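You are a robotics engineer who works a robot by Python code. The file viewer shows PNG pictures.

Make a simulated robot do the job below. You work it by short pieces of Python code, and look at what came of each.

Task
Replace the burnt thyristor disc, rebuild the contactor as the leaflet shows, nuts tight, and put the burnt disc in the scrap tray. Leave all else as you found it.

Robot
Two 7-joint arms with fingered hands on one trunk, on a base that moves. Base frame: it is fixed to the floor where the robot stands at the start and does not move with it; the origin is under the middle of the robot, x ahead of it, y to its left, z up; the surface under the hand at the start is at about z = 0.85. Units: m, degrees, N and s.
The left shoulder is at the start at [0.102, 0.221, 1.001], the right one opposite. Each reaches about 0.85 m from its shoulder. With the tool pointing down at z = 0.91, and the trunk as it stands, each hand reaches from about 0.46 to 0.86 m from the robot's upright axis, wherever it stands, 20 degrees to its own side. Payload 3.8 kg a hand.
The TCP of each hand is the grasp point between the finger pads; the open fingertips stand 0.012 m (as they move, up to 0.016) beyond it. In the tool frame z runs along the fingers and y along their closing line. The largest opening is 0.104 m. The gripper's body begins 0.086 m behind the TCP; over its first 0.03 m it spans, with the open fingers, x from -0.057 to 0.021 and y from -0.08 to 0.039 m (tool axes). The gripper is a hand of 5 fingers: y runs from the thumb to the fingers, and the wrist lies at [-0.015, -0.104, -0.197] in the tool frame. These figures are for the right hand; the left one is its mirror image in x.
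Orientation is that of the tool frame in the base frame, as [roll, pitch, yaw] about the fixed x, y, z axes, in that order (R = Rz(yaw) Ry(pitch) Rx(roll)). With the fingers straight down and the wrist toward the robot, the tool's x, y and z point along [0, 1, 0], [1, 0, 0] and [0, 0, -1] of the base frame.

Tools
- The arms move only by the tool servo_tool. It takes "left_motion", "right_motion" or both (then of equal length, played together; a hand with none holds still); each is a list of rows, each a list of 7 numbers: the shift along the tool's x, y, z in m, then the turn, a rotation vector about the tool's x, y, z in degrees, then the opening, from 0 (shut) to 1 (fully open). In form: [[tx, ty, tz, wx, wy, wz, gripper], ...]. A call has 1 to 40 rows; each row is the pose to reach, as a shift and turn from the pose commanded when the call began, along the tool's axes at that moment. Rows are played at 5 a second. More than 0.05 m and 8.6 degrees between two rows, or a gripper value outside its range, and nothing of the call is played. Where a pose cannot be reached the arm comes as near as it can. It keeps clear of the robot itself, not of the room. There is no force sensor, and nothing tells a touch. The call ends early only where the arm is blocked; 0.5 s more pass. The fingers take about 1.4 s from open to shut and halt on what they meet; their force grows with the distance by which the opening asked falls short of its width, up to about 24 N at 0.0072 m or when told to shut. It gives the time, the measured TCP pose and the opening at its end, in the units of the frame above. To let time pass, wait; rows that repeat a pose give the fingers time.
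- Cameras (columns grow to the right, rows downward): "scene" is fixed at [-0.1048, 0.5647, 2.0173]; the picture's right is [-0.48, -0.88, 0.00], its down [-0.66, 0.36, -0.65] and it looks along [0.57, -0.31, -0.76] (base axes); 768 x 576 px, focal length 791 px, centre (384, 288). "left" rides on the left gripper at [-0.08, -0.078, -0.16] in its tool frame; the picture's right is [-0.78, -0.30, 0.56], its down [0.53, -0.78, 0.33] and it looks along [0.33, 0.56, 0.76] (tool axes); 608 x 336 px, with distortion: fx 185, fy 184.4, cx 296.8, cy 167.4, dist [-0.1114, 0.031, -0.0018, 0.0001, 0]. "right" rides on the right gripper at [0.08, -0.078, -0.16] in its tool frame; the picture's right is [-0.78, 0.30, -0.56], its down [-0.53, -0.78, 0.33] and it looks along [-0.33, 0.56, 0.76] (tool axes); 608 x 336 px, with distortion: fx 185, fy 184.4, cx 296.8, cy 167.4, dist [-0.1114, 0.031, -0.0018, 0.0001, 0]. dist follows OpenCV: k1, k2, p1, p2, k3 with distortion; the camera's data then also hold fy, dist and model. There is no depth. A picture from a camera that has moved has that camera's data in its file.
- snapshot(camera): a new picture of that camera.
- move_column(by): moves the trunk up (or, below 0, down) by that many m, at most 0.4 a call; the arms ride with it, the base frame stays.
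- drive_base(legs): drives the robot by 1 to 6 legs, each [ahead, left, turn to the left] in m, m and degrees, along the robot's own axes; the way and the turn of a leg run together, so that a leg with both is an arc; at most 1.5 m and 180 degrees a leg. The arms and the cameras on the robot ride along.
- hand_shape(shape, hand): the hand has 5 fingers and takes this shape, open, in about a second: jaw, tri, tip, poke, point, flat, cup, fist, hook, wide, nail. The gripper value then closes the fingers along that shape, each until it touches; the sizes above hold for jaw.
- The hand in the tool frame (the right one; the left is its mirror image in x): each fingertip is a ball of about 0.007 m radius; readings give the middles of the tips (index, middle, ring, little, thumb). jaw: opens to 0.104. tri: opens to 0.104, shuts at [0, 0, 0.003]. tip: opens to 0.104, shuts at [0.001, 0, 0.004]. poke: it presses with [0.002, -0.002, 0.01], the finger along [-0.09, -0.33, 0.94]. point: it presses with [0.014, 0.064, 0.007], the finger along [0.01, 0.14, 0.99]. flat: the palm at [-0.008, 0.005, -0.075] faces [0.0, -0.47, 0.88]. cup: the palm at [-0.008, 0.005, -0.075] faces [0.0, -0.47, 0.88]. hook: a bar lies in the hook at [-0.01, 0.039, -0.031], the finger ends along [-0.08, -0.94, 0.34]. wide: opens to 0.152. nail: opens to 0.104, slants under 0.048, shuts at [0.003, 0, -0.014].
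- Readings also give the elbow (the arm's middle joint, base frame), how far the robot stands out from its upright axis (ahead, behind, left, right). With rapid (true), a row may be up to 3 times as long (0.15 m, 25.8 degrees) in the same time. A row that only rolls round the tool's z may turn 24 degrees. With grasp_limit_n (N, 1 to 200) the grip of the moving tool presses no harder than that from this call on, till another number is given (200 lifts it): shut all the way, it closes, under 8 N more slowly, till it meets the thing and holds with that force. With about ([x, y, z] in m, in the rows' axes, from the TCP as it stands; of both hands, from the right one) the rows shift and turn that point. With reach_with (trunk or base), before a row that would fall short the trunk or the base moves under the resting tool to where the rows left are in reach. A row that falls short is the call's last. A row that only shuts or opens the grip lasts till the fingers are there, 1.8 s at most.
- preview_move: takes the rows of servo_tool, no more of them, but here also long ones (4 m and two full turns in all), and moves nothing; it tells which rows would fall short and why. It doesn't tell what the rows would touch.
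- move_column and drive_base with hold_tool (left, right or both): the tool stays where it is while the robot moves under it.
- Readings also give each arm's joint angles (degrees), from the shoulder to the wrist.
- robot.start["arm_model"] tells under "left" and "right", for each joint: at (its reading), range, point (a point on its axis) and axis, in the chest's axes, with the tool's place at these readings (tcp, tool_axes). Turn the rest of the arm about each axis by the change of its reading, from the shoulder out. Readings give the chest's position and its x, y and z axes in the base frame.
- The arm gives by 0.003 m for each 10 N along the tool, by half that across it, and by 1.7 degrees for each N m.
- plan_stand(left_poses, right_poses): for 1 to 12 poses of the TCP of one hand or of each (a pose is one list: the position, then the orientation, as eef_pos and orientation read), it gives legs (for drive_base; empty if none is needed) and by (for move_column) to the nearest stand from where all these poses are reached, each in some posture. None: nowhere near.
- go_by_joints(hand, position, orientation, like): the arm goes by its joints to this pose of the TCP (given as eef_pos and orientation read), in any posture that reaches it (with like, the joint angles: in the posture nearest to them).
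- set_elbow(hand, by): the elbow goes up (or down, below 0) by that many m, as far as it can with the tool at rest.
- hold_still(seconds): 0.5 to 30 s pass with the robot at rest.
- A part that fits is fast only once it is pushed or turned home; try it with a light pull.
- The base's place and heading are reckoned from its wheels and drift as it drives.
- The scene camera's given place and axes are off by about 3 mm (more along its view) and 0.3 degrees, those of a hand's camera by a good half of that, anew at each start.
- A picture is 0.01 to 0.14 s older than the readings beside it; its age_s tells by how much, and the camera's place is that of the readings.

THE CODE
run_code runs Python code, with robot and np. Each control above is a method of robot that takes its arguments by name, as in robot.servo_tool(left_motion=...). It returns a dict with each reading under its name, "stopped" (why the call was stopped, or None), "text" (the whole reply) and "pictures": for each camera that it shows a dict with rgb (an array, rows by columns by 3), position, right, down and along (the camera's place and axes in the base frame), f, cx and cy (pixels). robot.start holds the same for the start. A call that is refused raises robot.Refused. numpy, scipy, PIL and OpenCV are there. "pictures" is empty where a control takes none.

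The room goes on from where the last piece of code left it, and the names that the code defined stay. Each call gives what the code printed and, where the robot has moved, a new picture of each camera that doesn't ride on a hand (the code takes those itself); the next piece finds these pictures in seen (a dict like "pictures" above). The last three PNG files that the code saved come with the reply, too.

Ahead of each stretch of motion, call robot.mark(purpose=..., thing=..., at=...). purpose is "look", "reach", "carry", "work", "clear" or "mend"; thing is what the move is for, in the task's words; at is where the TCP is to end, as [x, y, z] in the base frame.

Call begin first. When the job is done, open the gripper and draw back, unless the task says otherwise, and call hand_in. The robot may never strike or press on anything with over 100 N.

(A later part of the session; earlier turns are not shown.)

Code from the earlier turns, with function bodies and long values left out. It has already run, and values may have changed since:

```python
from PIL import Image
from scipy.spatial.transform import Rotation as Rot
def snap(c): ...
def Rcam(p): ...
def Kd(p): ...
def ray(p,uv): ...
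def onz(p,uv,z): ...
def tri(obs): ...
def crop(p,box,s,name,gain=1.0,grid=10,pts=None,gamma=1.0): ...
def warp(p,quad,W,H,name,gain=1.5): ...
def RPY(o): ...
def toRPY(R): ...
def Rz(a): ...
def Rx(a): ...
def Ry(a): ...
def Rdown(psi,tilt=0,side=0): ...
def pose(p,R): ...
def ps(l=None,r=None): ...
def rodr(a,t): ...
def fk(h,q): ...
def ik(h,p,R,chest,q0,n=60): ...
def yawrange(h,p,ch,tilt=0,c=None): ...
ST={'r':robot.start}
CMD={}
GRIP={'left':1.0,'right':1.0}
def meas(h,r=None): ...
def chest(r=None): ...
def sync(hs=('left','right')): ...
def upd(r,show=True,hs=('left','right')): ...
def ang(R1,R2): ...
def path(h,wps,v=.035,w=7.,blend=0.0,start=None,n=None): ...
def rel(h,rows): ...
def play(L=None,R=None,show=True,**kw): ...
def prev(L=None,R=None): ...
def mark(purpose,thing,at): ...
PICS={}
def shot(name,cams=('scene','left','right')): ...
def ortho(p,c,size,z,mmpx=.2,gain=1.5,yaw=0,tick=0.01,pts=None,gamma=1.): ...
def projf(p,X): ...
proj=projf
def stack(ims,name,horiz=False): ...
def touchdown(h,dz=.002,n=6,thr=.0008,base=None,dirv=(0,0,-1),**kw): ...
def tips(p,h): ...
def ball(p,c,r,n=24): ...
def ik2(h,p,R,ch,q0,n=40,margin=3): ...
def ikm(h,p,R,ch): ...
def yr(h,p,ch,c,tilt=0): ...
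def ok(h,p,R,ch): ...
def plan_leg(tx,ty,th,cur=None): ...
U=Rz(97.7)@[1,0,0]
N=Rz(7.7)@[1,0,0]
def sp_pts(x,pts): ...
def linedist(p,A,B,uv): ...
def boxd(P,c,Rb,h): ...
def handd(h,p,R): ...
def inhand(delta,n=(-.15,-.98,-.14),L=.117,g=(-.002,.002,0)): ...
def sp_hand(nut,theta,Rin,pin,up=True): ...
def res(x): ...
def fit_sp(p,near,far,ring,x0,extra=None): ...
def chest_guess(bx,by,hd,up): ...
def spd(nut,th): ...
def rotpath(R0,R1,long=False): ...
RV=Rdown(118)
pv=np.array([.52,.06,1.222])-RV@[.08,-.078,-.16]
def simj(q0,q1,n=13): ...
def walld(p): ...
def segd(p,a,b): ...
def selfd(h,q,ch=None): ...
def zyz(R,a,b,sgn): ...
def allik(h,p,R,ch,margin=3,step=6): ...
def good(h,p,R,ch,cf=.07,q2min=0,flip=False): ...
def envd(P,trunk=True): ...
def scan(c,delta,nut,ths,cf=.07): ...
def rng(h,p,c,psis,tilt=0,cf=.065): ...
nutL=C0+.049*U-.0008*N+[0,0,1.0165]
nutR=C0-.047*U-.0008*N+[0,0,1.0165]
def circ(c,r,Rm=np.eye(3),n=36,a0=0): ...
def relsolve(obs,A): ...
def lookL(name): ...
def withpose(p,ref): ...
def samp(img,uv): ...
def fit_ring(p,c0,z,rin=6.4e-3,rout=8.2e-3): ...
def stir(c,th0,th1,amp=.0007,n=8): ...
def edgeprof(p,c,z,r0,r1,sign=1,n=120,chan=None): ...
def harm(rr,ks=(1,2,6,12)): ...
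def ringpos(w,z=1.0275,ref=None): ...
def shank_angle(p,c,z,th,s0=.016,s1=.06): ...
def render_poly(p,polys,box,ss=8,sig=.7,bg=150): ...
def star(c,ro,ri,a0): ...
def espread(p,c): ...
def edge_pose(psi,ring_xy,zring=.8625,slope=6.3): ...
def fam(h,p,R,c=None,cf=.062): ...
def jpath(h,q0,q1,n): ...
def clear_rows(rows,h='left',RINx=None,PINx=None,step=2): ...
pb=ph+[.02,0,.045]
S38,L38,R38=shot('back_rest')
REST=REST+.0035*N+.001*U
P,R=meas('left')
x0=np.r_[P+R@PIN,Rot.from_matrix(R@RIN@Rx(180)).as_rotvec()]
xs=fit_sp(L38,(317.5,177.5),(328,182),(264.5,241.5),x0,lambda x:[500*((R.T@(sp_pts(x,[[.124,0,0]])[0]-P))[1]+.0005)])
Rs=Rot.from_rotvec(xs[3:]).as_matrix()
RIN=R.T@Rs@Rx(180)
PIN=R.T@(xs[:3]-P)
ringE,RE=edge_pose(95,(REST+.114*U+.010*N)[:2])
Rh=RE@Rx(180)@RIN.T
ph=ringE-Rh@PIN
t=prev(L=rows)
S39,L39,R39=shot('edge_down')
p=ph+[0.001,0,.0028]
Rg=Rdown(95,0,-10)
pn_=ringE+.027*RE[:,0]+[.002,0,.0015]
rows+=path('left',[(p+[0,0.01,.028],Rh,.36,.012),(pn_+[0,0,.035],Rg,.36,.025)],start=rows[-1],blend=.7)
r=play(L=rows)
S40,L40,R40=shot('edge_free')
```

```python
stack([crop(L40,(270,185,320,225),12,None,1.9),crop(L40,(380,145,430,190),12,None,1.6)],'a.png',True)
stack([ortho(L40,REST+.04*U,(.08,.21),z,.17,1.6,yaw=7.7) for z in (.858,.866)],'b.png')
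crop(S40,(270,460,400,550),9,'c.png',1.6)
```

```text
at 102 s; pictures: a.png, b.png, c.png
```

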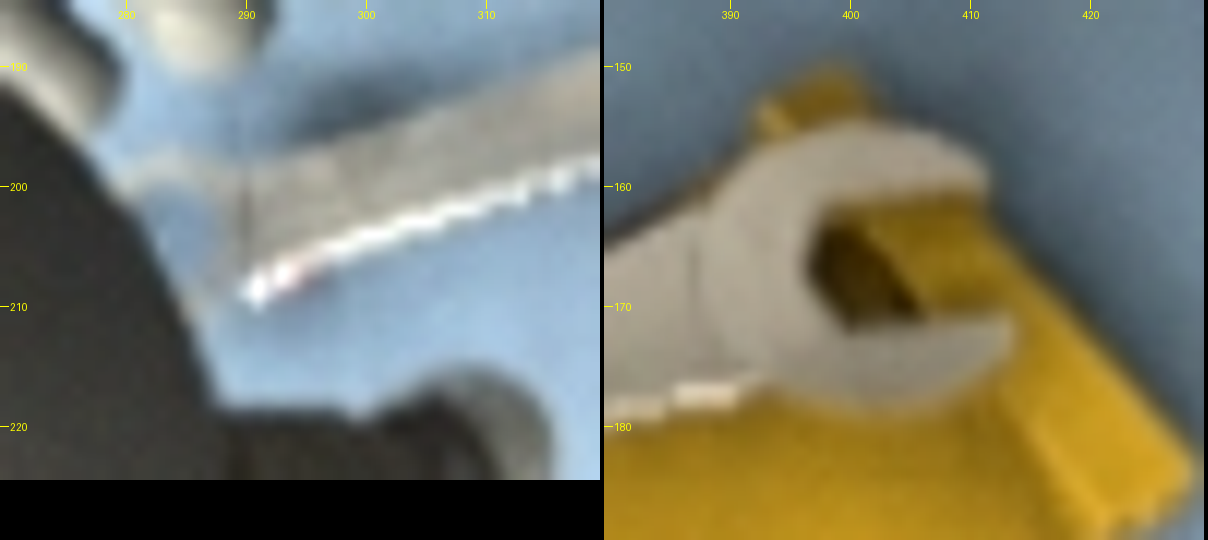

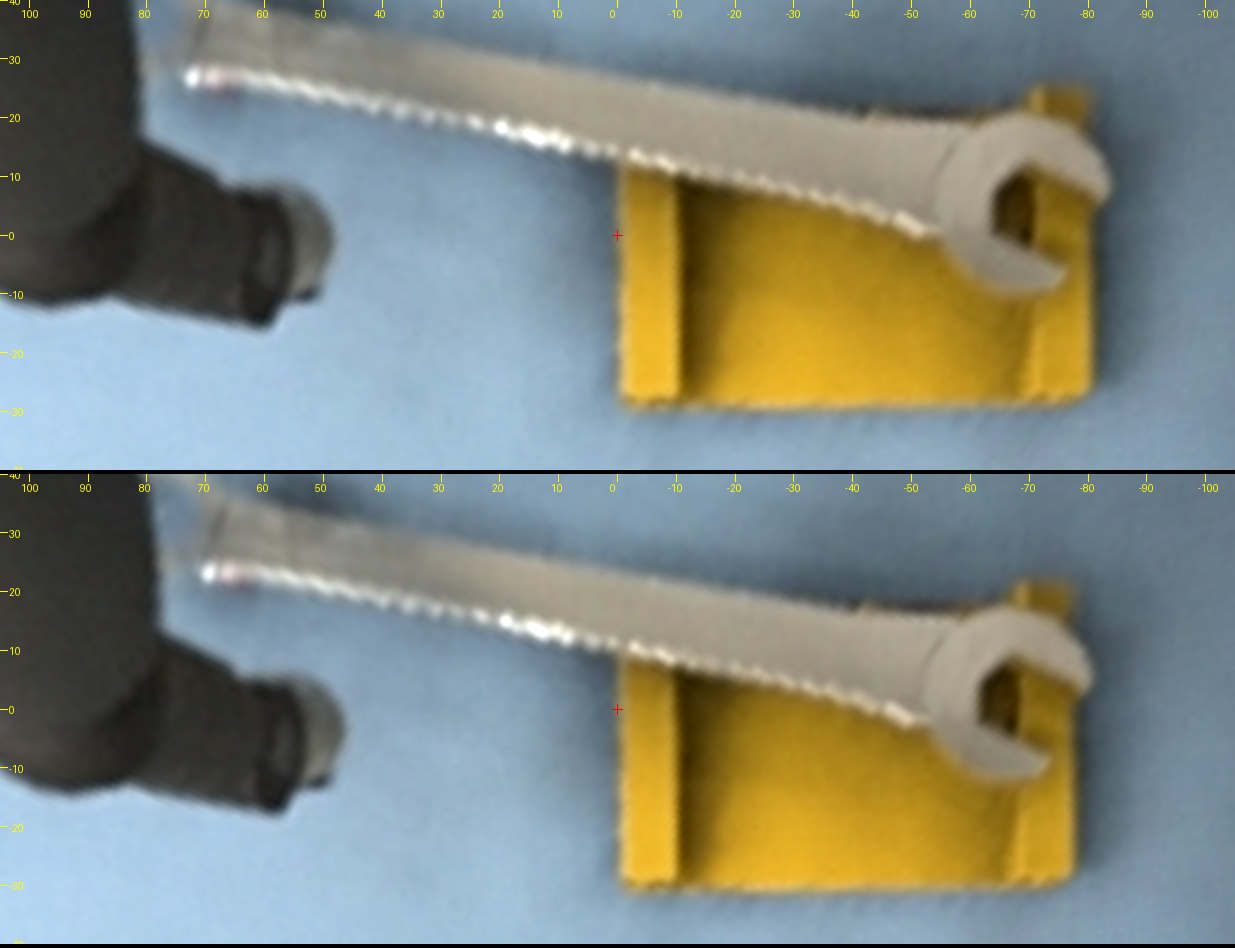

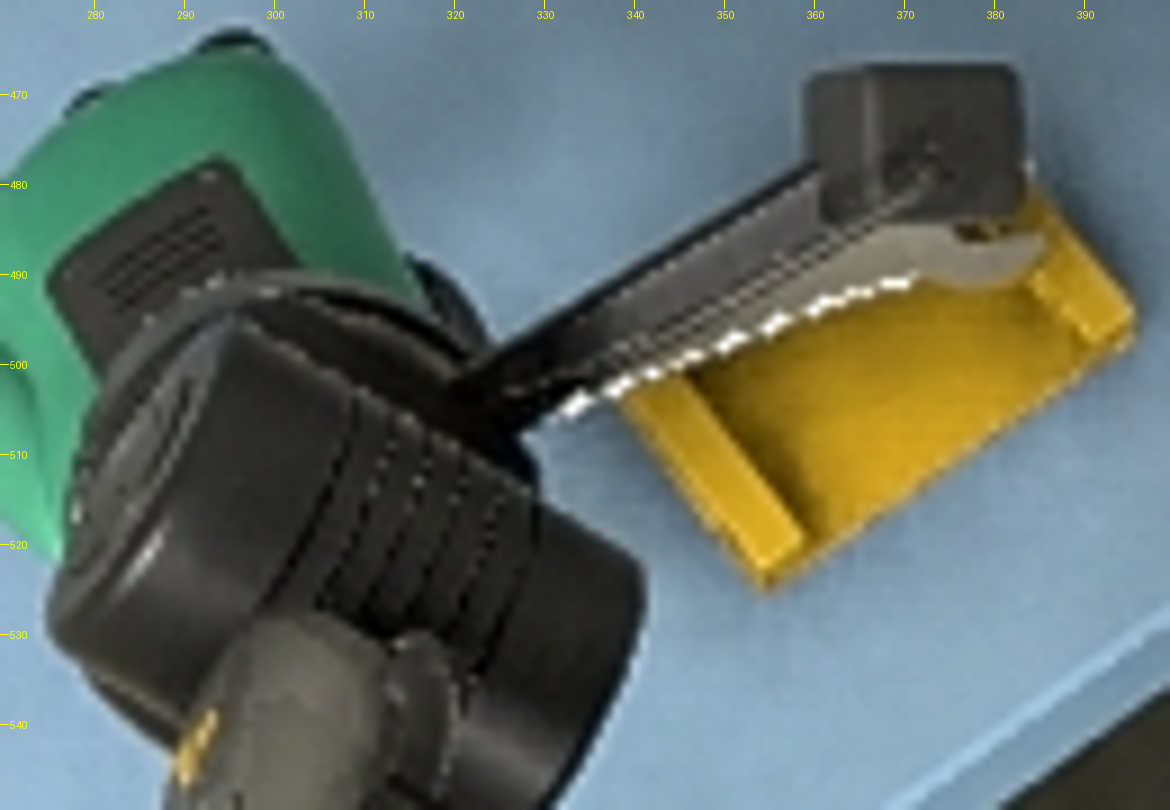

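```python
gp=REST+.0905*U+.0235*N; gp[2]=.8655; Rg=Rdown(86.7)
mark('mend','spanner',gp)
rows=path('left',[(gp+[0,0,.016],Rg,.36,.01),(gp,Rg,.33,.005)],w=4,blend=.5)
t=prev(L=rows); print(t[:60]); assert t.startswith('every')
r=play(L=rows); print(r['left_fingertips'])
S41,L41,R41=shot('ring_grasp')
crop(L41,(240,120,440,270),6,'c.png',1.5,pts=proj(L41,np.vstack([ball(L41,tips(L41,'left')[i],.007) for i in (0,1,2,4)])))
ortho(L41,REST+.04*U+.015*N,(.08,.21),.866,.17,1.6,yaw=7.7).save('b.png')
```

```text
every row is in reach
left fingertips at the last pose, as n
left t=103.6 p=[0.4194 0.413  0.866 ] o=[179.9   0.1  86.8] w=0.0344 q=[80, 108, -117, 129, 25, -33, 66] | err mm [0.9 0.7 0.5] deg [-0.1 -0.1  0.1]
[[-0.0059, 0.0233, 0.0038], [0.0117, 0.0233, 0.004], [0.0285, 0.0255, -0.0002], [0.0416, 0.0267, -0.0121], [0.0003, -0.0259, 0.0028]]
at 104 s; pictures: scene, c.png, b.png
```

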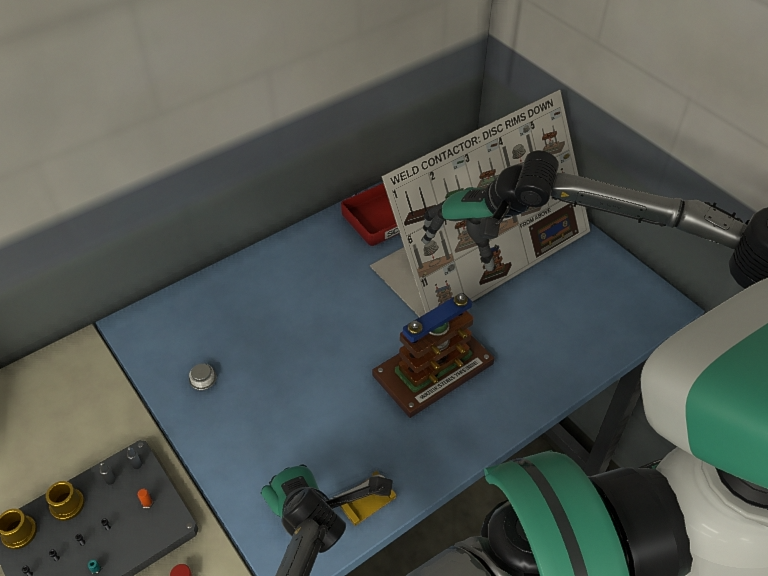

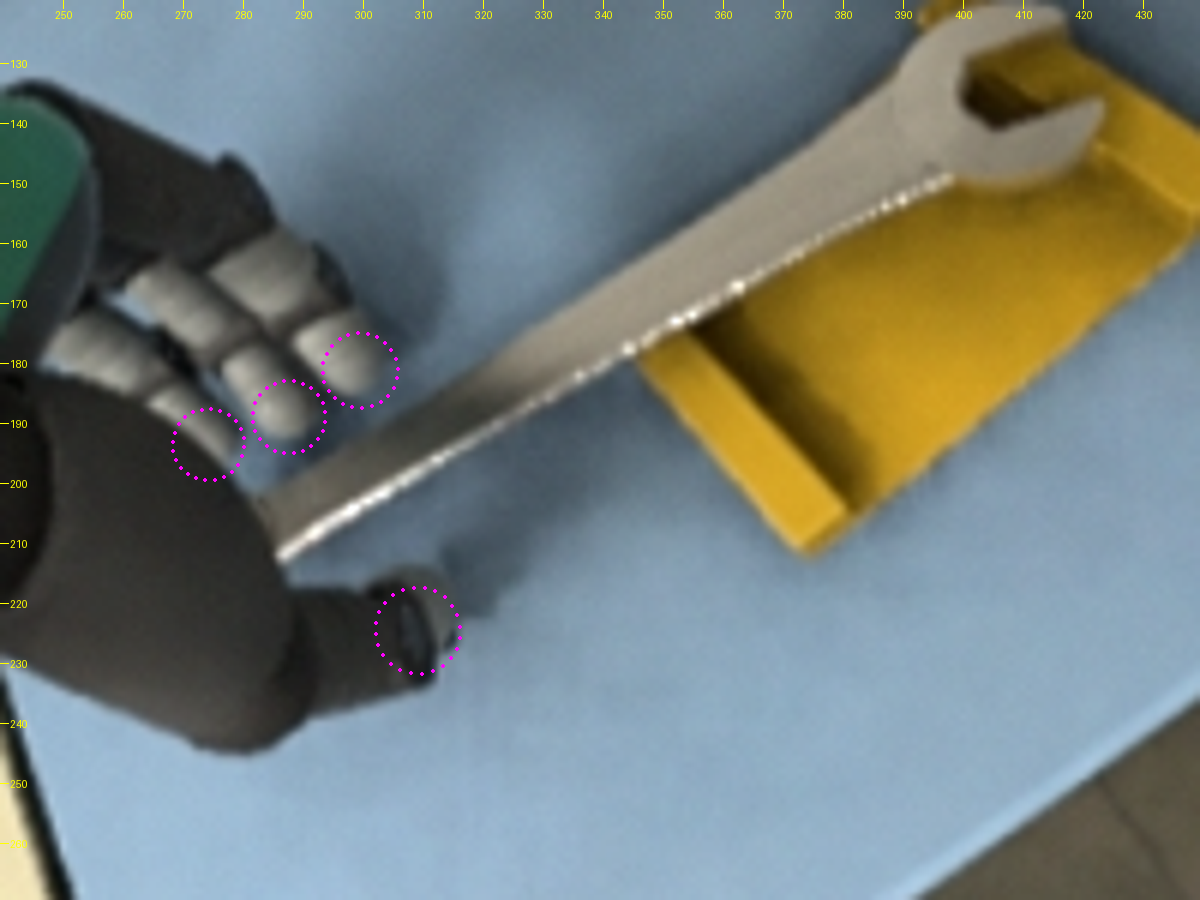

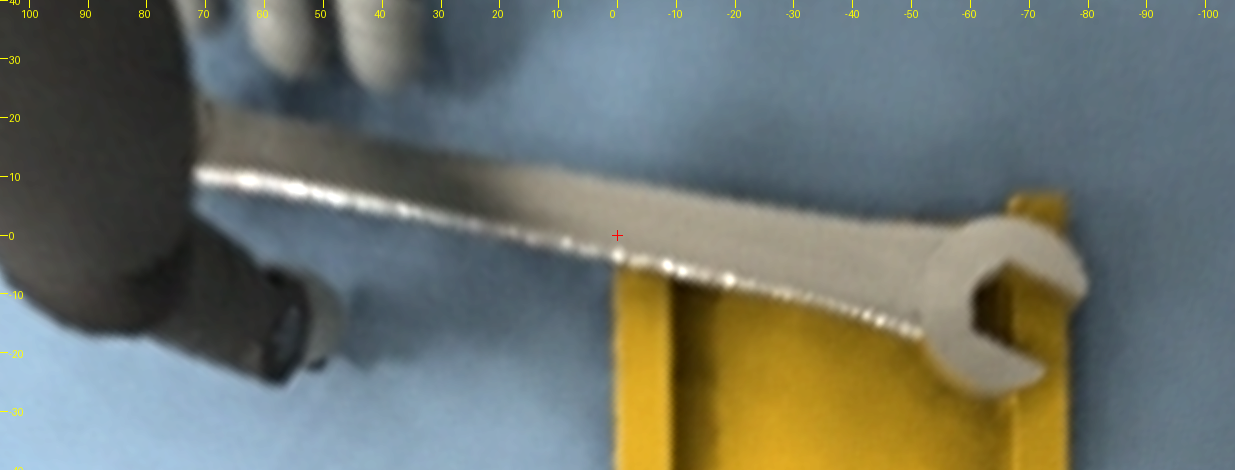

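```python
S,L,R=shot('c2_0')
```

```text
at 104 s; pictures: none, as the robot has not moved
```

```python
Image.fromarray(S['rgb']).resize((1152,864),Image.BICUBIC).save('a.png')
crop(L,(0,0,608,336),2,'b.png',gain=1.3,grid=50)
crop(R,(0,0,608,336),2,'c.png',gain=1.3,grid=50)
upd(ST['r']); print(CMD['left'],GRIP); print(np.array(ST['r']['left_fingertips']))
```

```text
left t=103.6 p=[0.4194 0.413  0.866 ] o=[179.9   0.1  86.8] w=0.0344 q=[80, 108, -117, 129, 25, -33, 66] | err mm [0.9 0.7 0.5] deg [-0.1 -0.1  0.1]
right t=103.6 p=[0.6265 0.0244 1.0623] o=[-179.8    0.2  117.9] w=0.1039 q=[93, 12, -88, 67, -102, 57, -162] | err mm [ 0.1 -1.6  0.3] deg [-0.3  0.1 -0.1]
(array([0.4185, 0.4123, 0.8655]), array([[ 0.0576,  0.9983,  0.    ],
       [ 0.9983, -0.0576, -0.    ],
       [ 0.    ,  0.    , -1.    ]])) {'left': 0.33, 'right': 1.0}
[[-0.0059  0.0233  0.0038]
 [ 0.0117  0.0233  0.004 ]
 [ 0.0285  0.0255 -0.0002]
 [ 0.0416  0.0267 -0.0121]
 [ 0.0003 -0.0259  0.0028]]
at 104 s; pictures: a.png, b.png, c.png
```

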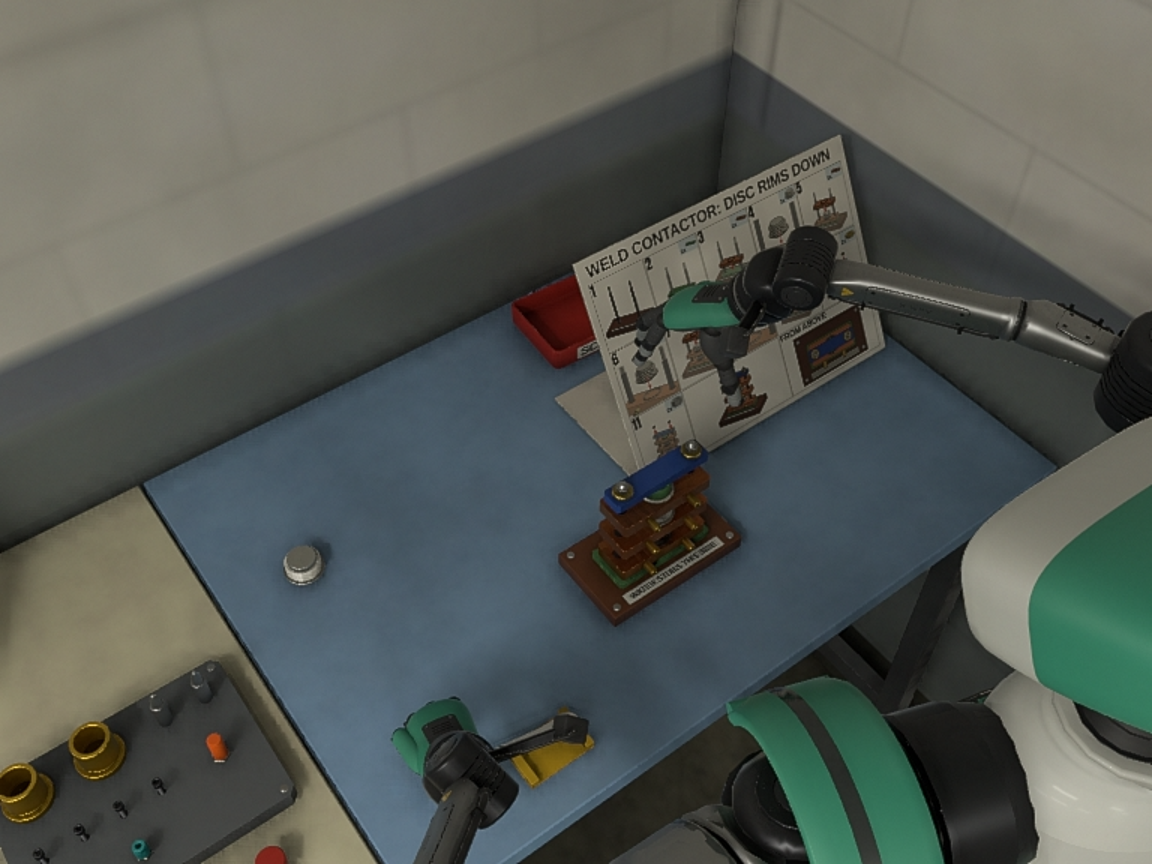

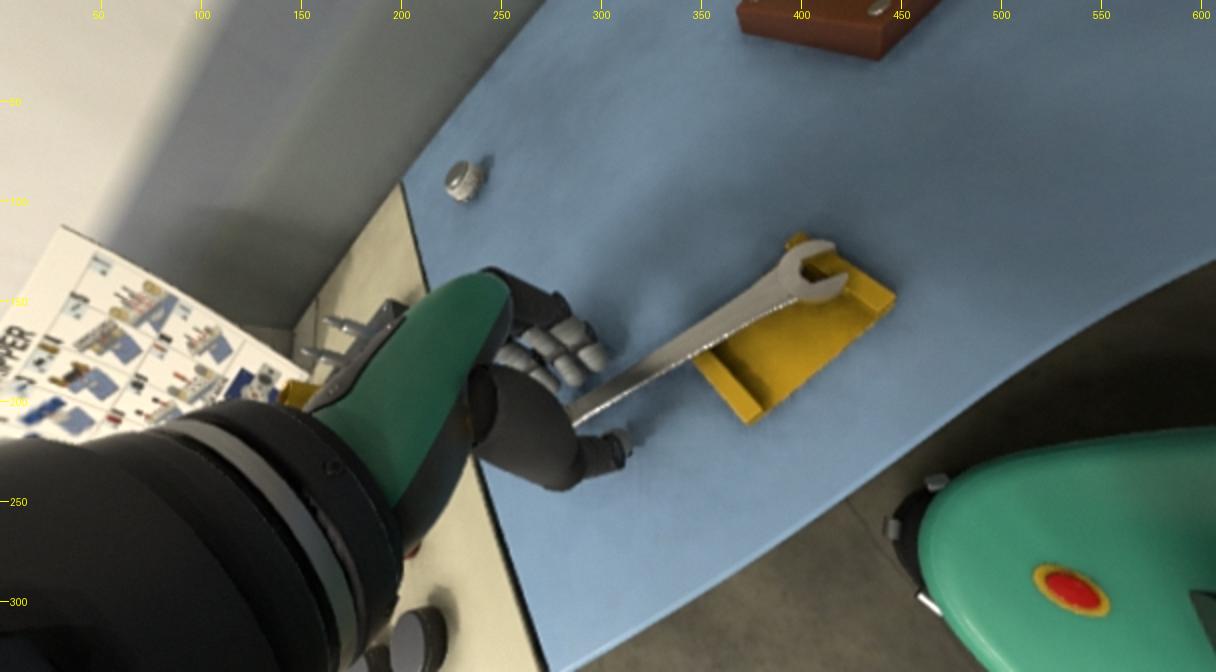

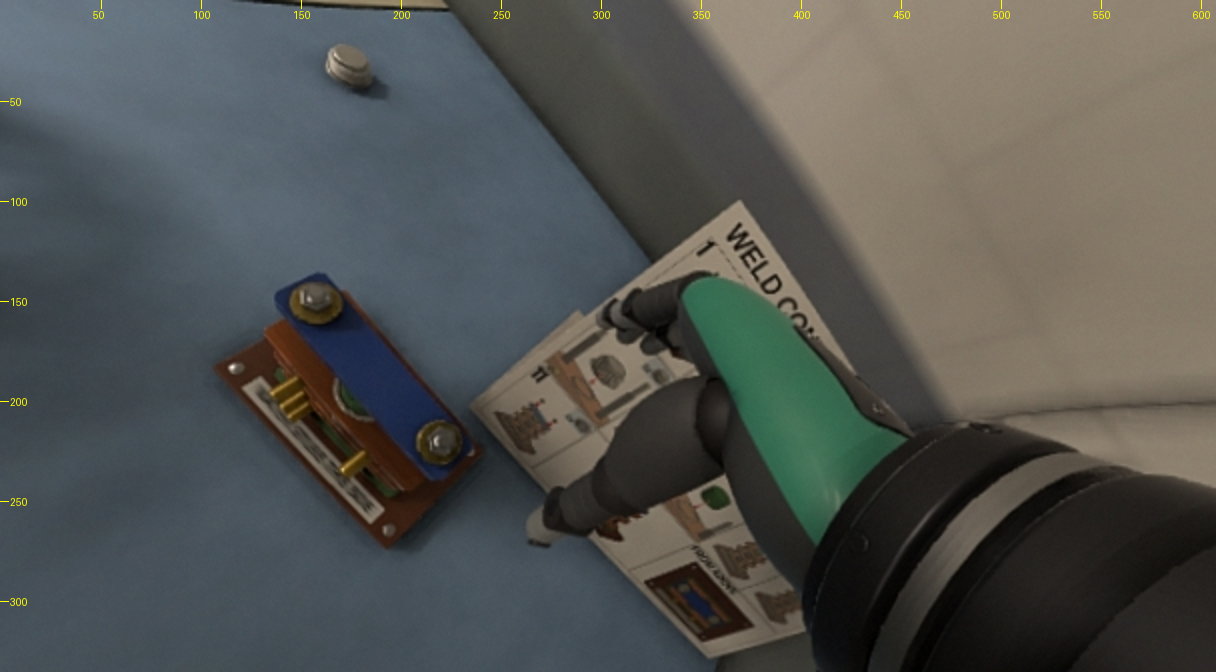

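```python
mark('reach','spanner',gp)
p,Rr=CMD['left']
r=play(L=[(p,Rr,.22),(p,Rr,.13),(p,Rr,.08),(p,Rr,0.),(p,Rr,0.)],grasp_limit_n=200)
print(np.array(r['left_fingertips']))
S,L,R=shot('c2_1')
crop(L,(230,90,470,260),5,'a.png',gain=1.3)
```

```text
left t=106.0 p=[0.4192 0.413  0.8659] o=[-180.     0.1   86.8] w=0.0112 q=[80, 108, -117, 129, 25, -33, 66] | err mm [0.7 0.7 0.4] deg [-0.1  0.   0.1]
[[-0.0069  0.0137  0.0027]
 [ 0.01    0.0108  0.0032]
 [ 0.0266  0.0113  0.    ]
 [ 0.0429  0.0101 -0.0122]
 [-0.0022 -0.0102  0.0024]]
at 106 s; pictures: scene, a.png
```

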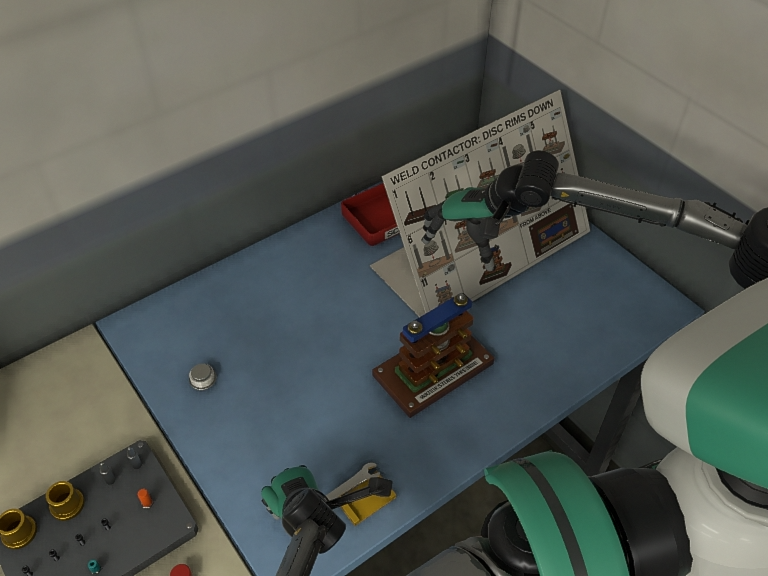

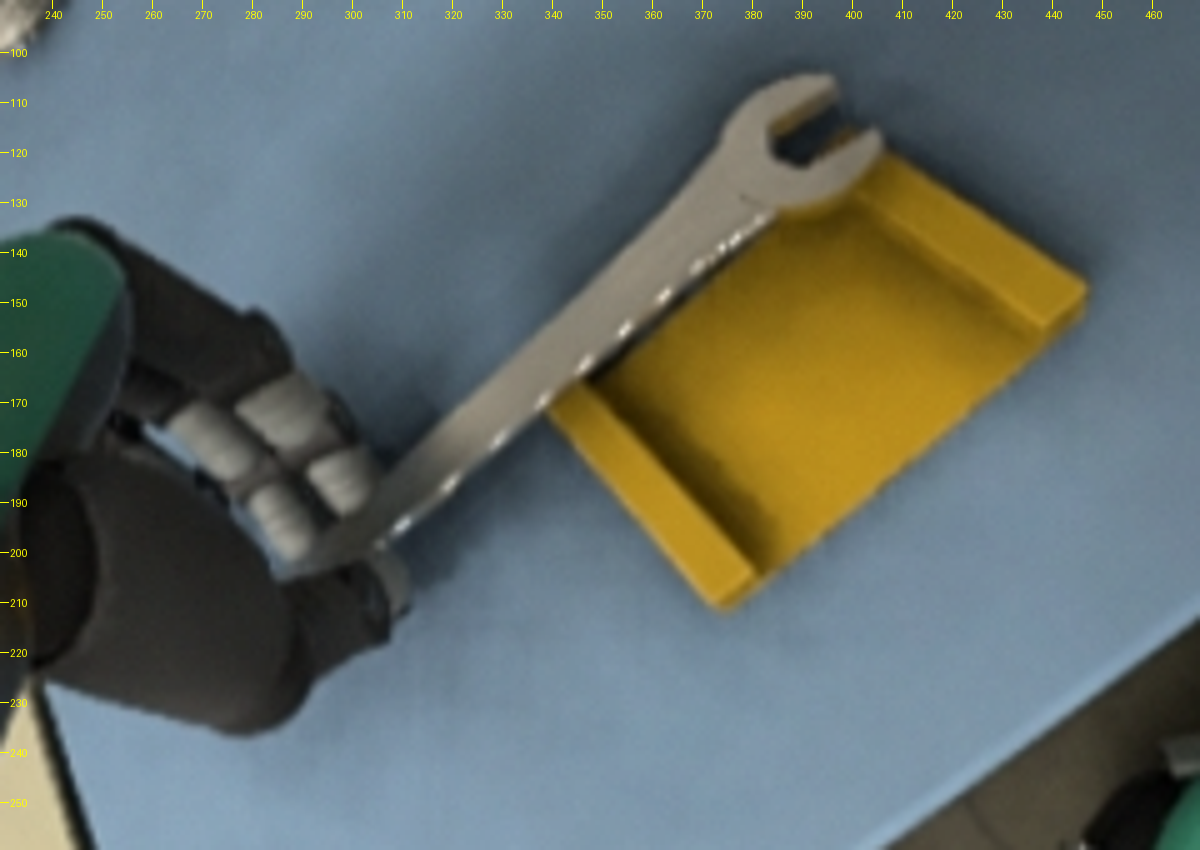

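```python
L0=PICS['c2_0','l']
im1=ortho(L0,(0.415,0.295),(0.05,0.06),0.866,mmpx=.08,gain=1.4,tick=.005)
im2=ortho(L,(0.425,0.295),(0.05,0.06),0.866,mmpx=.08,gain=1.4,tick=.005)
stack([im1,im2],'a.png',True)
im3=ortho(L,(0.425,0.36),(0.09,0.20),0.866,mmpx=.16,gain=1.4,tick=.01); im3.save('b.png')
print(tips(L,'left'))
```

```text
[[0.4325 0.4053 0.8632]
 [0.4305 0.4224 0.8627]
 [0.432  0.4389 0.8659]
 [0.4317 0.4553 0.878 ]
 [0.4089 0.4114 0.8635]]
at 106 s; pictures: a.png, b.png
```

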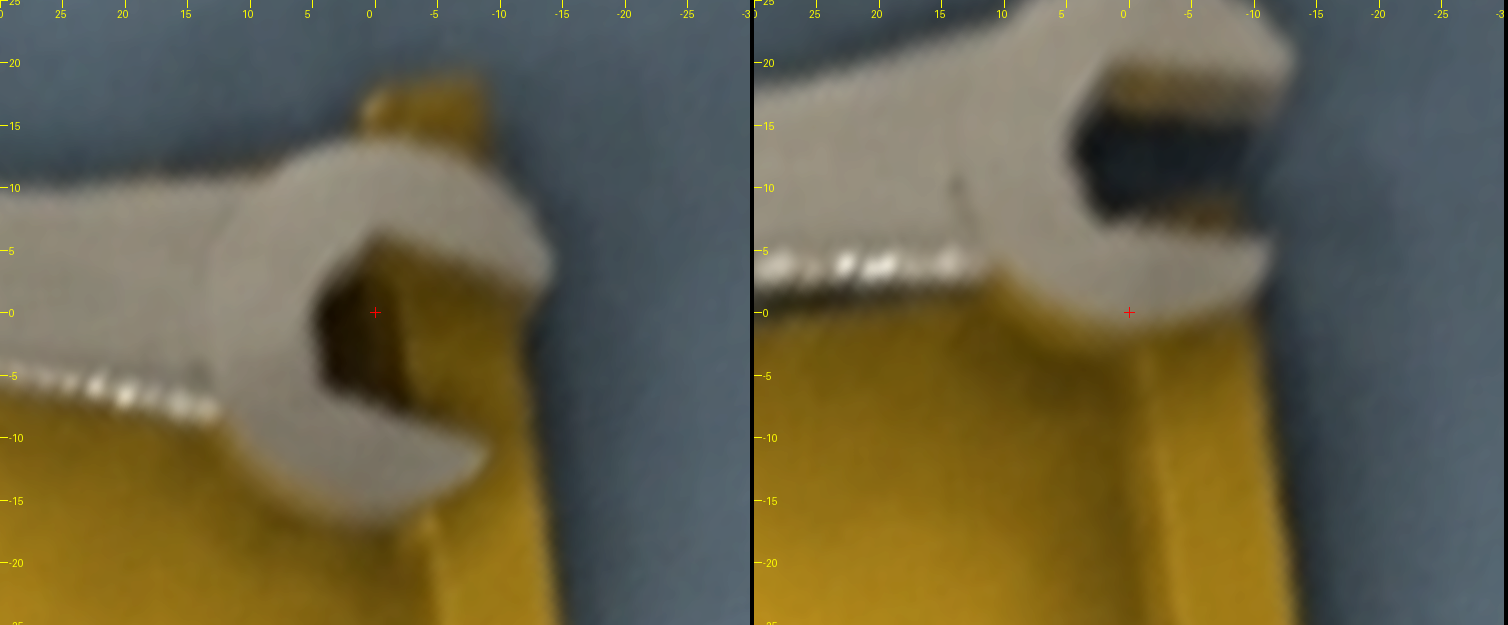

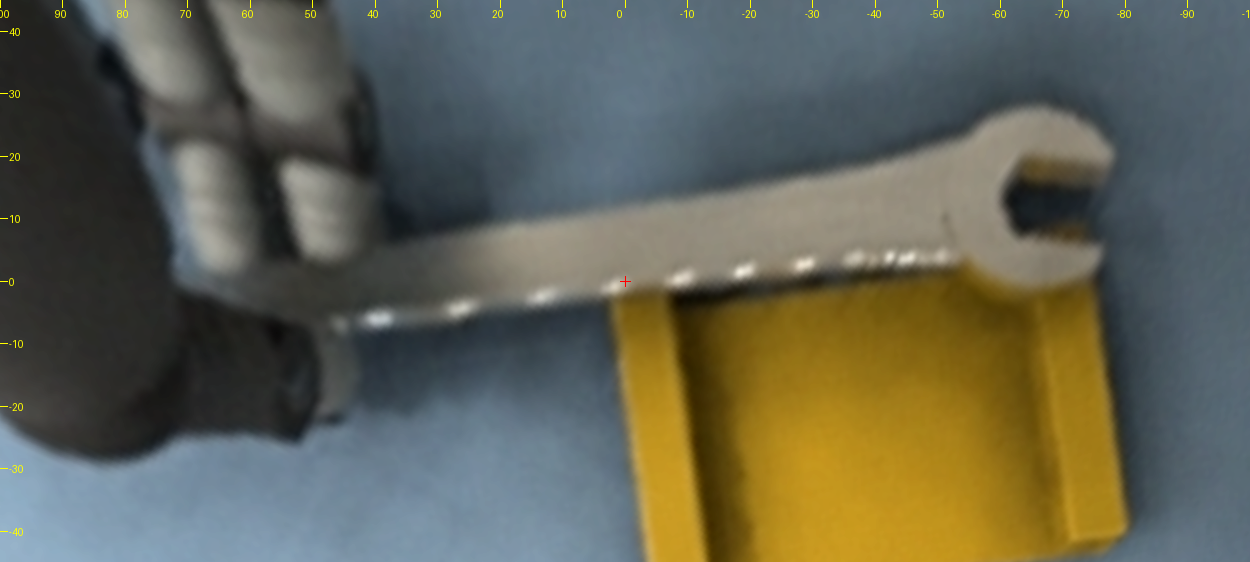

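```python
P,Rm=meas('left')
jaw_w=np.array([0.438,0.293,0.8645])
JIN=Rm.T@(jaw_w-P); print('jaw in tool',JIN)
DPSI=86.8-97.5
def sp_down(nut,th,jin=None):
    Rh=Rdown(th+DPSI); return np.array(nut)-Rh@(JIN if jin is None else jin),Rh
for nm,nut,ths in (('L',nutL,[60,82.7,100,120,142.7,160,180,202.7]),('R',nutR,[22.7,50,70,125,142.7,160,180,202.7,220,262.7])):
    for th in ths:
        p,Rh=sp_down(nut,th); print(nm,th,p,'handd %.3f spd %.3f'%(handd('left',p,Rh),spd(nut,th))); fam('left',p,Rh)
```

```text
jaw in tool [-0.1188  0.0255  0.0016]
L 60 [0.6138 0.2521 1.0181] handd 0.080 spd 0.106
    q2<90 38 [([35, 9, 15, 98, 25, -103, -34], 1.02), ([37, 49, -18, 98, 63, -77, -9], 1.1), ([130, -16, 142, 98, -83, -56, -108], 1.4)]
    q2>90 10 [([-60, 114, 52, 98, 100, -38, -2], 1.29), ([-41, 127, 23, 98, 123, -25, -12], 1.36), ([-36, 139, 9, 98, 156, -18, -36], 1.4)]
L 82.7 [0.5681 0.2663 1.0181] handd 0.086 spd 0.110
    q2<90 35 [([25, 5, 15, 116, 12, -104, -16], 0.99), ([21, 40, -2, 116, 40, -89, 13], 1.04), ([136, 72, -144, 116, 70, -44, 46], 1.3)]
    q2>90 12 [([-52, 106, 46, 116, 68, -47, 44], 1.29), ([-28, 125, 12, 116, 75, -29, 54], 1.38), ([-25, 142, 1, 116, 77, -13, 65], 1.44)]
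L 100 [0.5316 0.2645 1.0181] handd 0.090 spd 0.111
    q2<90 32 [([19, 1, 11, 127, -2, -105, -1], 0.97), ([16, 42, -5, 127, 30, -96, 35], 1.04), ([132, 75, -138, 127, 56, -61, 72], 1.29)]
    q2>90 13 [([-60, 103, 55, 127, 55, -64, 70], 1.27), ([-26, 122, 14, 127, 60, -46, 83], 1.37), ([-21, 144, 2, 127, 60, -29, 100], 1.45)]
L 120 [0.4924 0.2491 1.0181] handd 0.087 spd 0.109
    q2<90 25 [([14, 2, 0, 134, -18, -111, 20], 0.97), ([29, 58, -27, 134, 31, -104, 74], 1.11), ([135, 65, -142, 134, 56, -75, 103], 1.33)]
    q2>90 11 [([-59, 110, 54, 134, 53, -81, 99], 1.29), ([-33, 125, 25, 134, 60, -66, 109], 1.38), ([-24, 143, 12, 134, 65, -51, 119], 1.45)]
L 142.7 [0.4572 0.2167 1.0181] handd 0.073 spd 0.104
    q2<90 11 [([11, -17, -9, 133, -53, -111, 29], 0.98), ([114, 55, -118, 133, 63, -98, 130], 1.3), ([137, 43, -141, 133, 74, -82, 136], 1.39)]
    q2>90 7 [([-60, 127, 56, 133, 66, -95, 131], 1.32), ([-47, 134, 42, 133, 72, -85, 135], 1.37), ([-37, 143, 33, 133, 77, -75, 138], 1.42)]
L 160 [0.4405 0.1842 1.0181] handd 0.067 spd 0.098
    q2<90 11 [([103, 45, -106, 126, 73, -111, 149], 1.28), ([125, 37, -128, 126, 84, -95, 153], 1.36), ([140, 23, -143, 126, 95, -78, 153], 1.43)]
    q2>90 3 [([-63, 139, 60, 126, 80, -101, 152], 1.33), ([-59, 141, 56, 126, 82, -98, 152], 1.35), ([-55, 143, 52, 126, 84, -95, 153], 1.36)]
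L 180 [0.4342 0.1425 1.0181] handd 0.067 spd 0.089
    q2<90 9 [([119, 26, -122, 113, 98, -100, 169], 1.35), ([131, 18, -134, 113, 108, -88, 166], 1.4), ([140, 7, -144, 113, 118, -76, 161], 1.44)]
L 202.7 [0.4448 0.0958 1.0181] handd 0.066 spd 0.078
R 22.7 [0.6794 0.0999 1.0181] handd 0.025 spd 0.041
    q2<90 37 [([62, 6, -3, 52, 40, -94, -59], 1.12), ([83, 31, -76, 52, 106, -67, -51], 1.21), ([112, -13, 144, 52, -99, -70, -100], 1.32)]
R 50 [0.6443 0.1452 1.0181] handd 0.056 spd 0.056
    q2<90 42 [([44, 2, 6, 85, 24, -98, -36], 1.05), ([54, 38, -36, 85, 63, -75, -13], 1.11), ([124, 38, -144, 85, 136, -27, -22], 1.35)]
    q2>90 3 [([-60, 138, 45, 85, 124, -31, -16], 1.33), ([-58, 140, 41, 85, 129, -29, -19], 1.34), ([-56, 142, 36, 85, 136, -27, -22], 1.35)]
R 70 [0.6072 0.1654 1.0181] handd 0.025 spd 0.030
    q2<90 38 [([34, 4, 3, 103, 15, -98, -15], 1.01), ([43, 42, -30, 103, 48, -79, 14], 1.09), ([129, 48, -141, 103, 85, -31, 38], 1.35)]
    q2>90 8 [([-63, 125, 55, 103, 79, -40, 36], 1.31), ([-49, 135, 35, 103, 87, -28, 39], 1.36), ([-42, 143, 24, 103, 96, -19, 38], 1.4)]
R 125 [0.4964 0.1481 1.0181] handd 0.022 spd 0.029
    q2<90 20 [([18, -12, -14, 124, -38, -110, 28], 0.98), ([104, 48, -107, 124, 57, -93, 113], 1.28), ([138, 28, -143, 124, 75, -66, 126], 1.42)]
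    q2>90 4 [([-62, 137, 58, 124, 64, -84, 118], 1.33), ([-54, 141, 50, 124, 67, -78, 121], 1.36), ([-50, 143, 46, 124, 69, -75, 122], 1.38)]
R 142.7 [0.4701 0.1215 1.0181] handd 0.037 spd 0.053
    q2<90 15 [([92, 38, -95, 119, 60, -112, 131], 1.24), ([121, 30, -123, 119, 78, -90, 139], 1.36), ([141, 12, -143, 119, 94, -68, 141], 1.44)]
R 160 [0.4534 0.089  1.0181] handd 0.055 spd 0.070
    q2<90 15 [([103, 25, -105, 110, 79, -110, 153], 1.29), ([126, 15, -128, 110, 97, -89, 154], 1.39), ([142, -3, -144, 110, 116, -68, 148], 1.45)]
R 180 [0.4471 0.0473 1.0181] handd 0.067 spd 0.082
    q2<90 14 [([104, 13, -107, 94, 93, -112, 169], 1.29), ([123, 3, -128, 94, 113, -93, 165], 1.38), ([136, -10, -142, 94, 131, -79, 156], 1.42)]
R 202.7 [0.4576 0.0007 1.0181] handd 0.067 spd 0.093
    q2<90 2 [([123, -13, -139, 71, 138, -94, 169], 1.37), ([125, -15, -142, 71, 141, -93, 167], 1.37), ([125, -15, -142, 71, 141, -93, 167], 1.37)]
R 220 [ 0.4774 -0.03    1.0181] handd 0.066 spd 0.100
R 262.7 [ 0.556  -0.0705  1.0181] handd 0.084 spd 0.110
at 106 s; pictures: none, as the robot has not moved
```

```python
print(ST['r']['robot x, y, heading'],chest(), ST['r']['left_elbow'] if 'left_elbow' in ST['r'] else [k for k in ST['r']])
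for up in (.30,.35):
    ch=chest_guess(.026,.077,-12,up); print('UP',up,ch[0])
    for nm,nut,ths in (('L',nutL,[70,82.7,110,142.7,160]),('R',nutR,[22.7,70,125,142.7,170,190,202.7])):
        for th in ths:
            p,Rh=sp_down(nut,th); print(nm,th); fam('left',p,Rh,ch)
    print('right'); fam('right',pv,RV,ch)
```

```text
[0.0266, 0.0753, -11.8] (array([0.0114, 0.0799, 1.2482]), array([[ 0.9772,  0.2067,  0.0494],
       [-0.2065,  0.9784, -0.0103],
       [-0.0504, -0.0002,  0.9987]])) [0.0897, 0.5819, 1.2508]
UP 0.3 [0.0032 0.0818 1.3281]
L 70
    q2<90 40 [([21, 6, 16, 101, 21, -91, -30], 1.07), ([19, 41, -10, 101, 47, -73, -3], 1.13), ([117, -19, 142, 101, -64, -51, -113], 1.43)]
    q2>90 8 [([-59, 120, 34, 101, 80, -23, 28], 1.38), ([-50, 132, 17, 101, 87, -11, 32], 1.43), ([-47, 141, 8, 101, 101, -3, 27], 1.46)]
L 82.7
    q2<90 36 [([15, 4, 15, 111, 13, -90, -17], 1.05), ([12, 42, -7, 111, 37, -75, 14], 1.12), ([118, 67, -141, 111, 56, -35, 56], 1.37)]
    q2>90 10 [([-62, 113, 39, 111, 56, -35, 56], 1.37), ([-46, 128, 16, 111, 53, -22, 75], 1.43), ([-43, 142, 5, 111, 35, -14, 104], 1.47)]
L 110
    q2<90 34 [([4, 0, 6, 125, -9, -92, 12], 1.04), ([7, 44, -14, 125, 18, -89, 52], 1.12), ([119, 65, -142, 125, 42, -61, 99], 1.37)]
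    q2>90 9 [([-61, 115, 38, 125, 42, -61, 99], 1.37), ([-47, 128, 20, 125, 44, -52, 111], 1.43), ([-42, 142, 10, 125, 43, -42, 124], 1.48)]
L 142.7
    q2<90 22 [([2, 0, -13, 127, -36, -108, 50], 1.04), ([68, 57, -87, 127, 39, -105, 122], 1.26), ([120, 40, -142, 127, 62, -79, 143], 1.42)]
    q2>90 2 [([-60, 140, 38, 127, 62, -79, 143], 1.42), ([-57, 143, 35, 127, 64, -76, 145], 1.43), ([-57, 143, 35, 127, 64, -76, 145], 1.43)]
L 160
    q2<90 14 [([3, -14, -16, 120, -55, -112, 59], 1.05), ([104, 38, -123, 120, 69, -97, 155], 1.36), ([122, 23, -143, 120, 83, -78, 160], 1.45)]
R 22.7
    q2<90 50 [([59, 3, 2, 41, 35, -85, -69], 1.19), ([78, 25, -83, 41, 113, -60, -61], 1.27), ([97, -10, 142, 41, -95, -66, -101], 1.34)]
R 70
    q2<90 39 [([25, 0, 5, 97, 12, -87, -21], 1.07), ([35, 40, -32, 97, 43, -69, 12], 1.15), ([116, 44, -142, 97, 72, -23, 49], 1.4)]
    q2>90 2 [([-62, 139, 34, 97, 73, -21, 52], 1.41), ([-60, 142, 30, 97, 73, -18, 54], 1.42), ([-60, 142, 30, 97, 73, -18, 54], 1.42)]
R 125
    q2<90 38 [([9, -3, -17, 119, -30, -101, 40], 1.04), ([42, 41, -57, 119, 19, -106, 89], 1.16), ([120, 28, -142, 119, 62, -67, 132], 1.44)]
R 142.7
    q2<90 20 [([11, -7, -24, 114, -42, -111, 58], 1.05), ([97, 32, -115, 114, 60, -95, 139], 1.34), ([123, 12, -143, 114, 81, -69, 149], 1.46)]
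R 170
    q2<90 15 [([87, 18, -103, 97, 72, -111, 161], 1.3), ([107, 9, -126, 97, 92, -91, 163], 1.39), ([123, -6, -144, 97, 113, -72, 159], 1.46)]
R 190
    q2<90 3 [([113, -9, -138, 79, 121, -86, 168], 1.41), ([114, -11, -140, 79, 124, -84, 167], 1.42), ([116, -13, -143, 79, 127, -82, 165], 1.42)]
R 202.7
right
    q2<90 19 [([71, 8, -69, 63, -122, 60, -169], 1.24), ([91, 10, -103, 63, -95, 43, -161], 1.32), ([108, 0, -135, 63, -58, 26, -169], 1.39)]
UP 0.35 [-0.0026  0.0831  1.3789]
L 70
    q2<90 41 [([17, 7, 15, 95, 22, -82, -31], 1.11), ([17, 40, -14, 95, 46, -65, -5], 1.17), ([107, -18, 141, 95, -58, -51, -116], 1.44)]
    q2>90 4 [([-62, 133, 21, 95, 69, -8, 49], 1.45), ([-60, 139, 14, 95, 39, -3, 86], 1.47), ([-59, 142, 11, 95, -21, -2, 148], 1.47)]
L 82.7
    q2<90 38 [([11, 1, 16, 105, 12, -81, -20], 1.1), ([9, 41, -11, 105, 35, -67, 13], 1.16), ([109, 62, -141, 105, 47, -29, 67], 1.41)]
    q2>90 6 [([-62, 127, 24, 105, 42, -23, 82], 1.44), ([-57, 136, 14, 105, 29, -17, 103], 1.47), ([-55, 143, 8, 105, 15, -15, 123], 1.49)]
L 110
    q2<90 35 [([-1, 1, 5, 120, -9, -82, 15], 1.09), ([4, 44, -18, 120, 14, -81, 54], 1.16), ([110, 59, -144, 120, 35, -56, 107], 1.41)]
    q2>90 5 [([-63, 127, 27, 120, 36, -52, 114], 1.44), ([-58, 134, 20, 120, 36, -48, 121], 1.47), ([-55, 141, 15, 120, 36, -45, 128], 1.49)]
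L 142.7
    q2<90 37 [([-3, 1, -13, 121, -34, -100, 56], 1.09), ([22, 43, -46, 121, 9, -110, 99], 1.17), ([110, 37, -143, 121, 56, -77, 147], 1.44)]
L 160
    q2<90 18 [([1, -6, -18, 115, -45, -110, 71], 1.09), ([84, 40, -112, 115, 56, -101, 152], 1.34), ([110, 23, -142, 115, 76, -78, 162], 1.45)]
R 22.7
    q2<90 67 [([62, 3, 3, 24, 35, -75, -76], 1.27), ([69, 15, -65, 24, 100, -63, -71], 1.29), ([85, -4, 142, 24, -98, -64, -96], 1.33)]
R 70
    q2<90 40 [([21, 1, 5, 91, 14, -78, -22], 1.12), ([32, 38, -35, 91, 42, -62, 10], 1.19), ([106, 41, -141, 91, 64, -20, 56], 1.42)]
R 125
    q2<90 39 [([4, -2, -17, 113, -29, -93, 45], 1.09), ([34, 38, -56, 113, 12, -99, 88], 1.19), ([111, 25, -143, 113, 56, -65, 136], 1.45)]
R 142.7
    q2<90 29 [([8, -3, -26, 108, -37, -106, 66], 1.09), ([66, 35, -92, 108, 38, -105, 128], 1.28), ([112, 12, -143, 108, 74, -70, 151], 1.46)]
R 170
    q2<90 15 [([74, 18, -98, 92, 60, -112, 157], 1.29), ([94, 10, -122, 92, 82, -94, 163], 1.38), ([110, -4, -142, 92, 103, -75, 163], 1.46)]
R 190
    q2<90 3 [([102, -9, -137, 73, 114, -86, 169], 1.42), ([103, -11, -140, 73, 117, -84, 168], 1.42), ([105, -13, -143, 73, 121, -82, 167], 1.43)]
R 202.7
right
    q2<90 16 [([48, -11, -25, 57, -161, 68, 168], 1.21), ([86, 6, -107, 57, -93, 37, -164], 1.35), ([98, 0, -132, 57, -64, 25, -169], 1.4)]
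at 106 s; pictures: none, as the robot has not moved
```

```python
phi=67.7
dphi=Rz(phi)@[1,0,0]
pre,Rpre=sp_down(nutL+0.028*dphi+[0,0,.010],82.7)
print(pre)
mark('carry','spanner',pre)
p,Rr=CMD['left']
rows=path('left',[(p+[0.002,0,.035],Rr,0.,.012)])
r=play(L=rows)
print(np.array(r['left_fingertips']))
S,L,R=shot('c2_2')
stack([crop(PICS['c2_1','l'],(270,90,430,220),5,None,gain=1.3),crop(L,(270,90,430,220),5,None,gain=1.3)],'a.png',True)
```

```text
[0.5787 0.2922 1.0281]
left t=107.2 p=[0.4205 0.4123 0.9005] o=[-180.     0.1   86.8] w=0.0109 q=[77, 112, -109, 133, 35, -35, 58] | err mm [ 0.  0. -0.] deg [-0.1  0.   0.1]
[[-0.0069  0.0137  0.0027]
 [ 0.01    0.0108  0.0032]
 [ 0.0278  0.0102 -0.001 ]
 [ 0.0429  0.0101 -0.0122]
 [-0.0022 -0.0102  0.0024]]
at 107 s; pictures: scene, a.png
```

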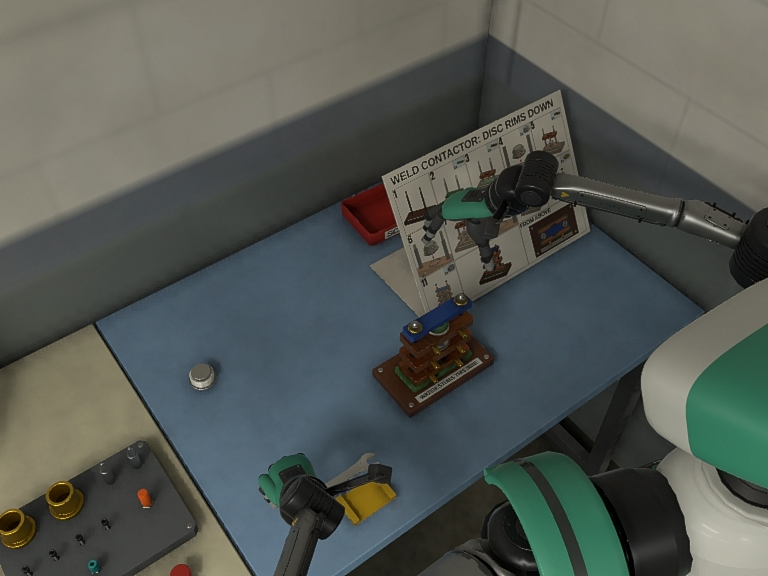

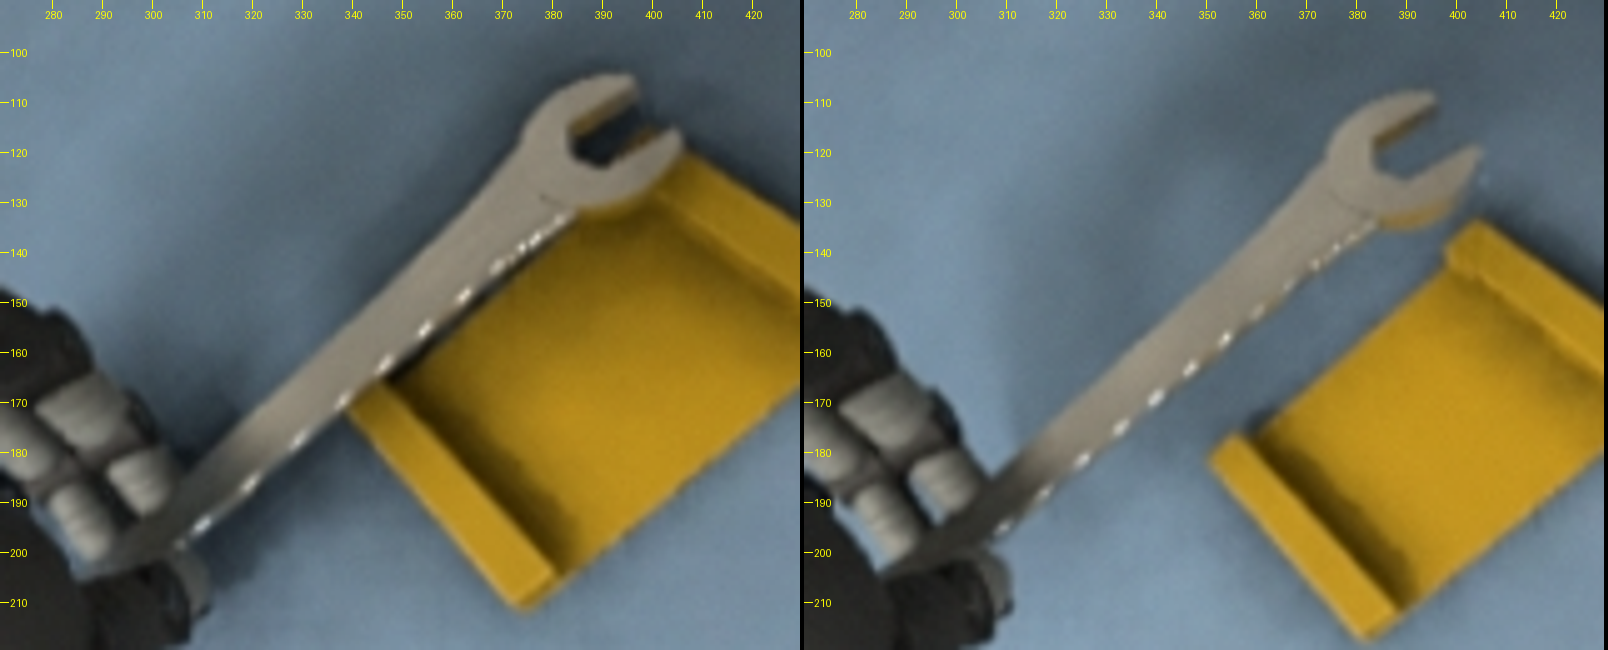

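```python
pre=pre+[0,0,.008]
rows=path('left',[((0.45,0.39,0.97),None,0.),((0.54,0.335,1.036),Rpre,0.),(pre,Rpre,0.,.02)],v=.03,blend=.8)
print(len(rows)); print(prev(L=rows)[:500]); clear_rows(rows)
r=play(L=rows)
print(np.array(r['left_fingertips']))
S,L,R=shot('c2_3')
stack([crop(L,(290,60,450,210),5,None,gain=1.3),crop(R,(100,40,230,190),5,None,gain=1.6)],'a.png',True)
crop(S,(330,250,480,380),7,'b.png',gain=1.5)
```

```text
11
every row is in reach
left fingertips at the last pose, as now bent (base frame): [[0.589, 0.282, 1.033], [0.592, 0.298, 1.033], [0.597, 0.316, 1.037], [0.601, 0.33, 1.048], [0.568, 0.293, 1.034]]
51 100 135 161 135 115
left t=109.9 p=[0.579  0.292  1.0349] o=[179.9  -0.1  72. ] w=0.0100 q=[86, 80, -86, 113, 68, -56, 33] | err mm [ 0.3 -0.2 -1.2] deg [ 0.1 -0.1 -0. ]
[[-0.0069  0.0137  0.0027]
 [ 0.0118  0.0092  0.0033]
 [ 0.0275  0.0108 -0.0002]
 [ 0.0429  0.0101 -0.0122]
 [ 0.     -0.0102  0.0017]]
at 110 s; pictures: scene, a.png, b.png
```

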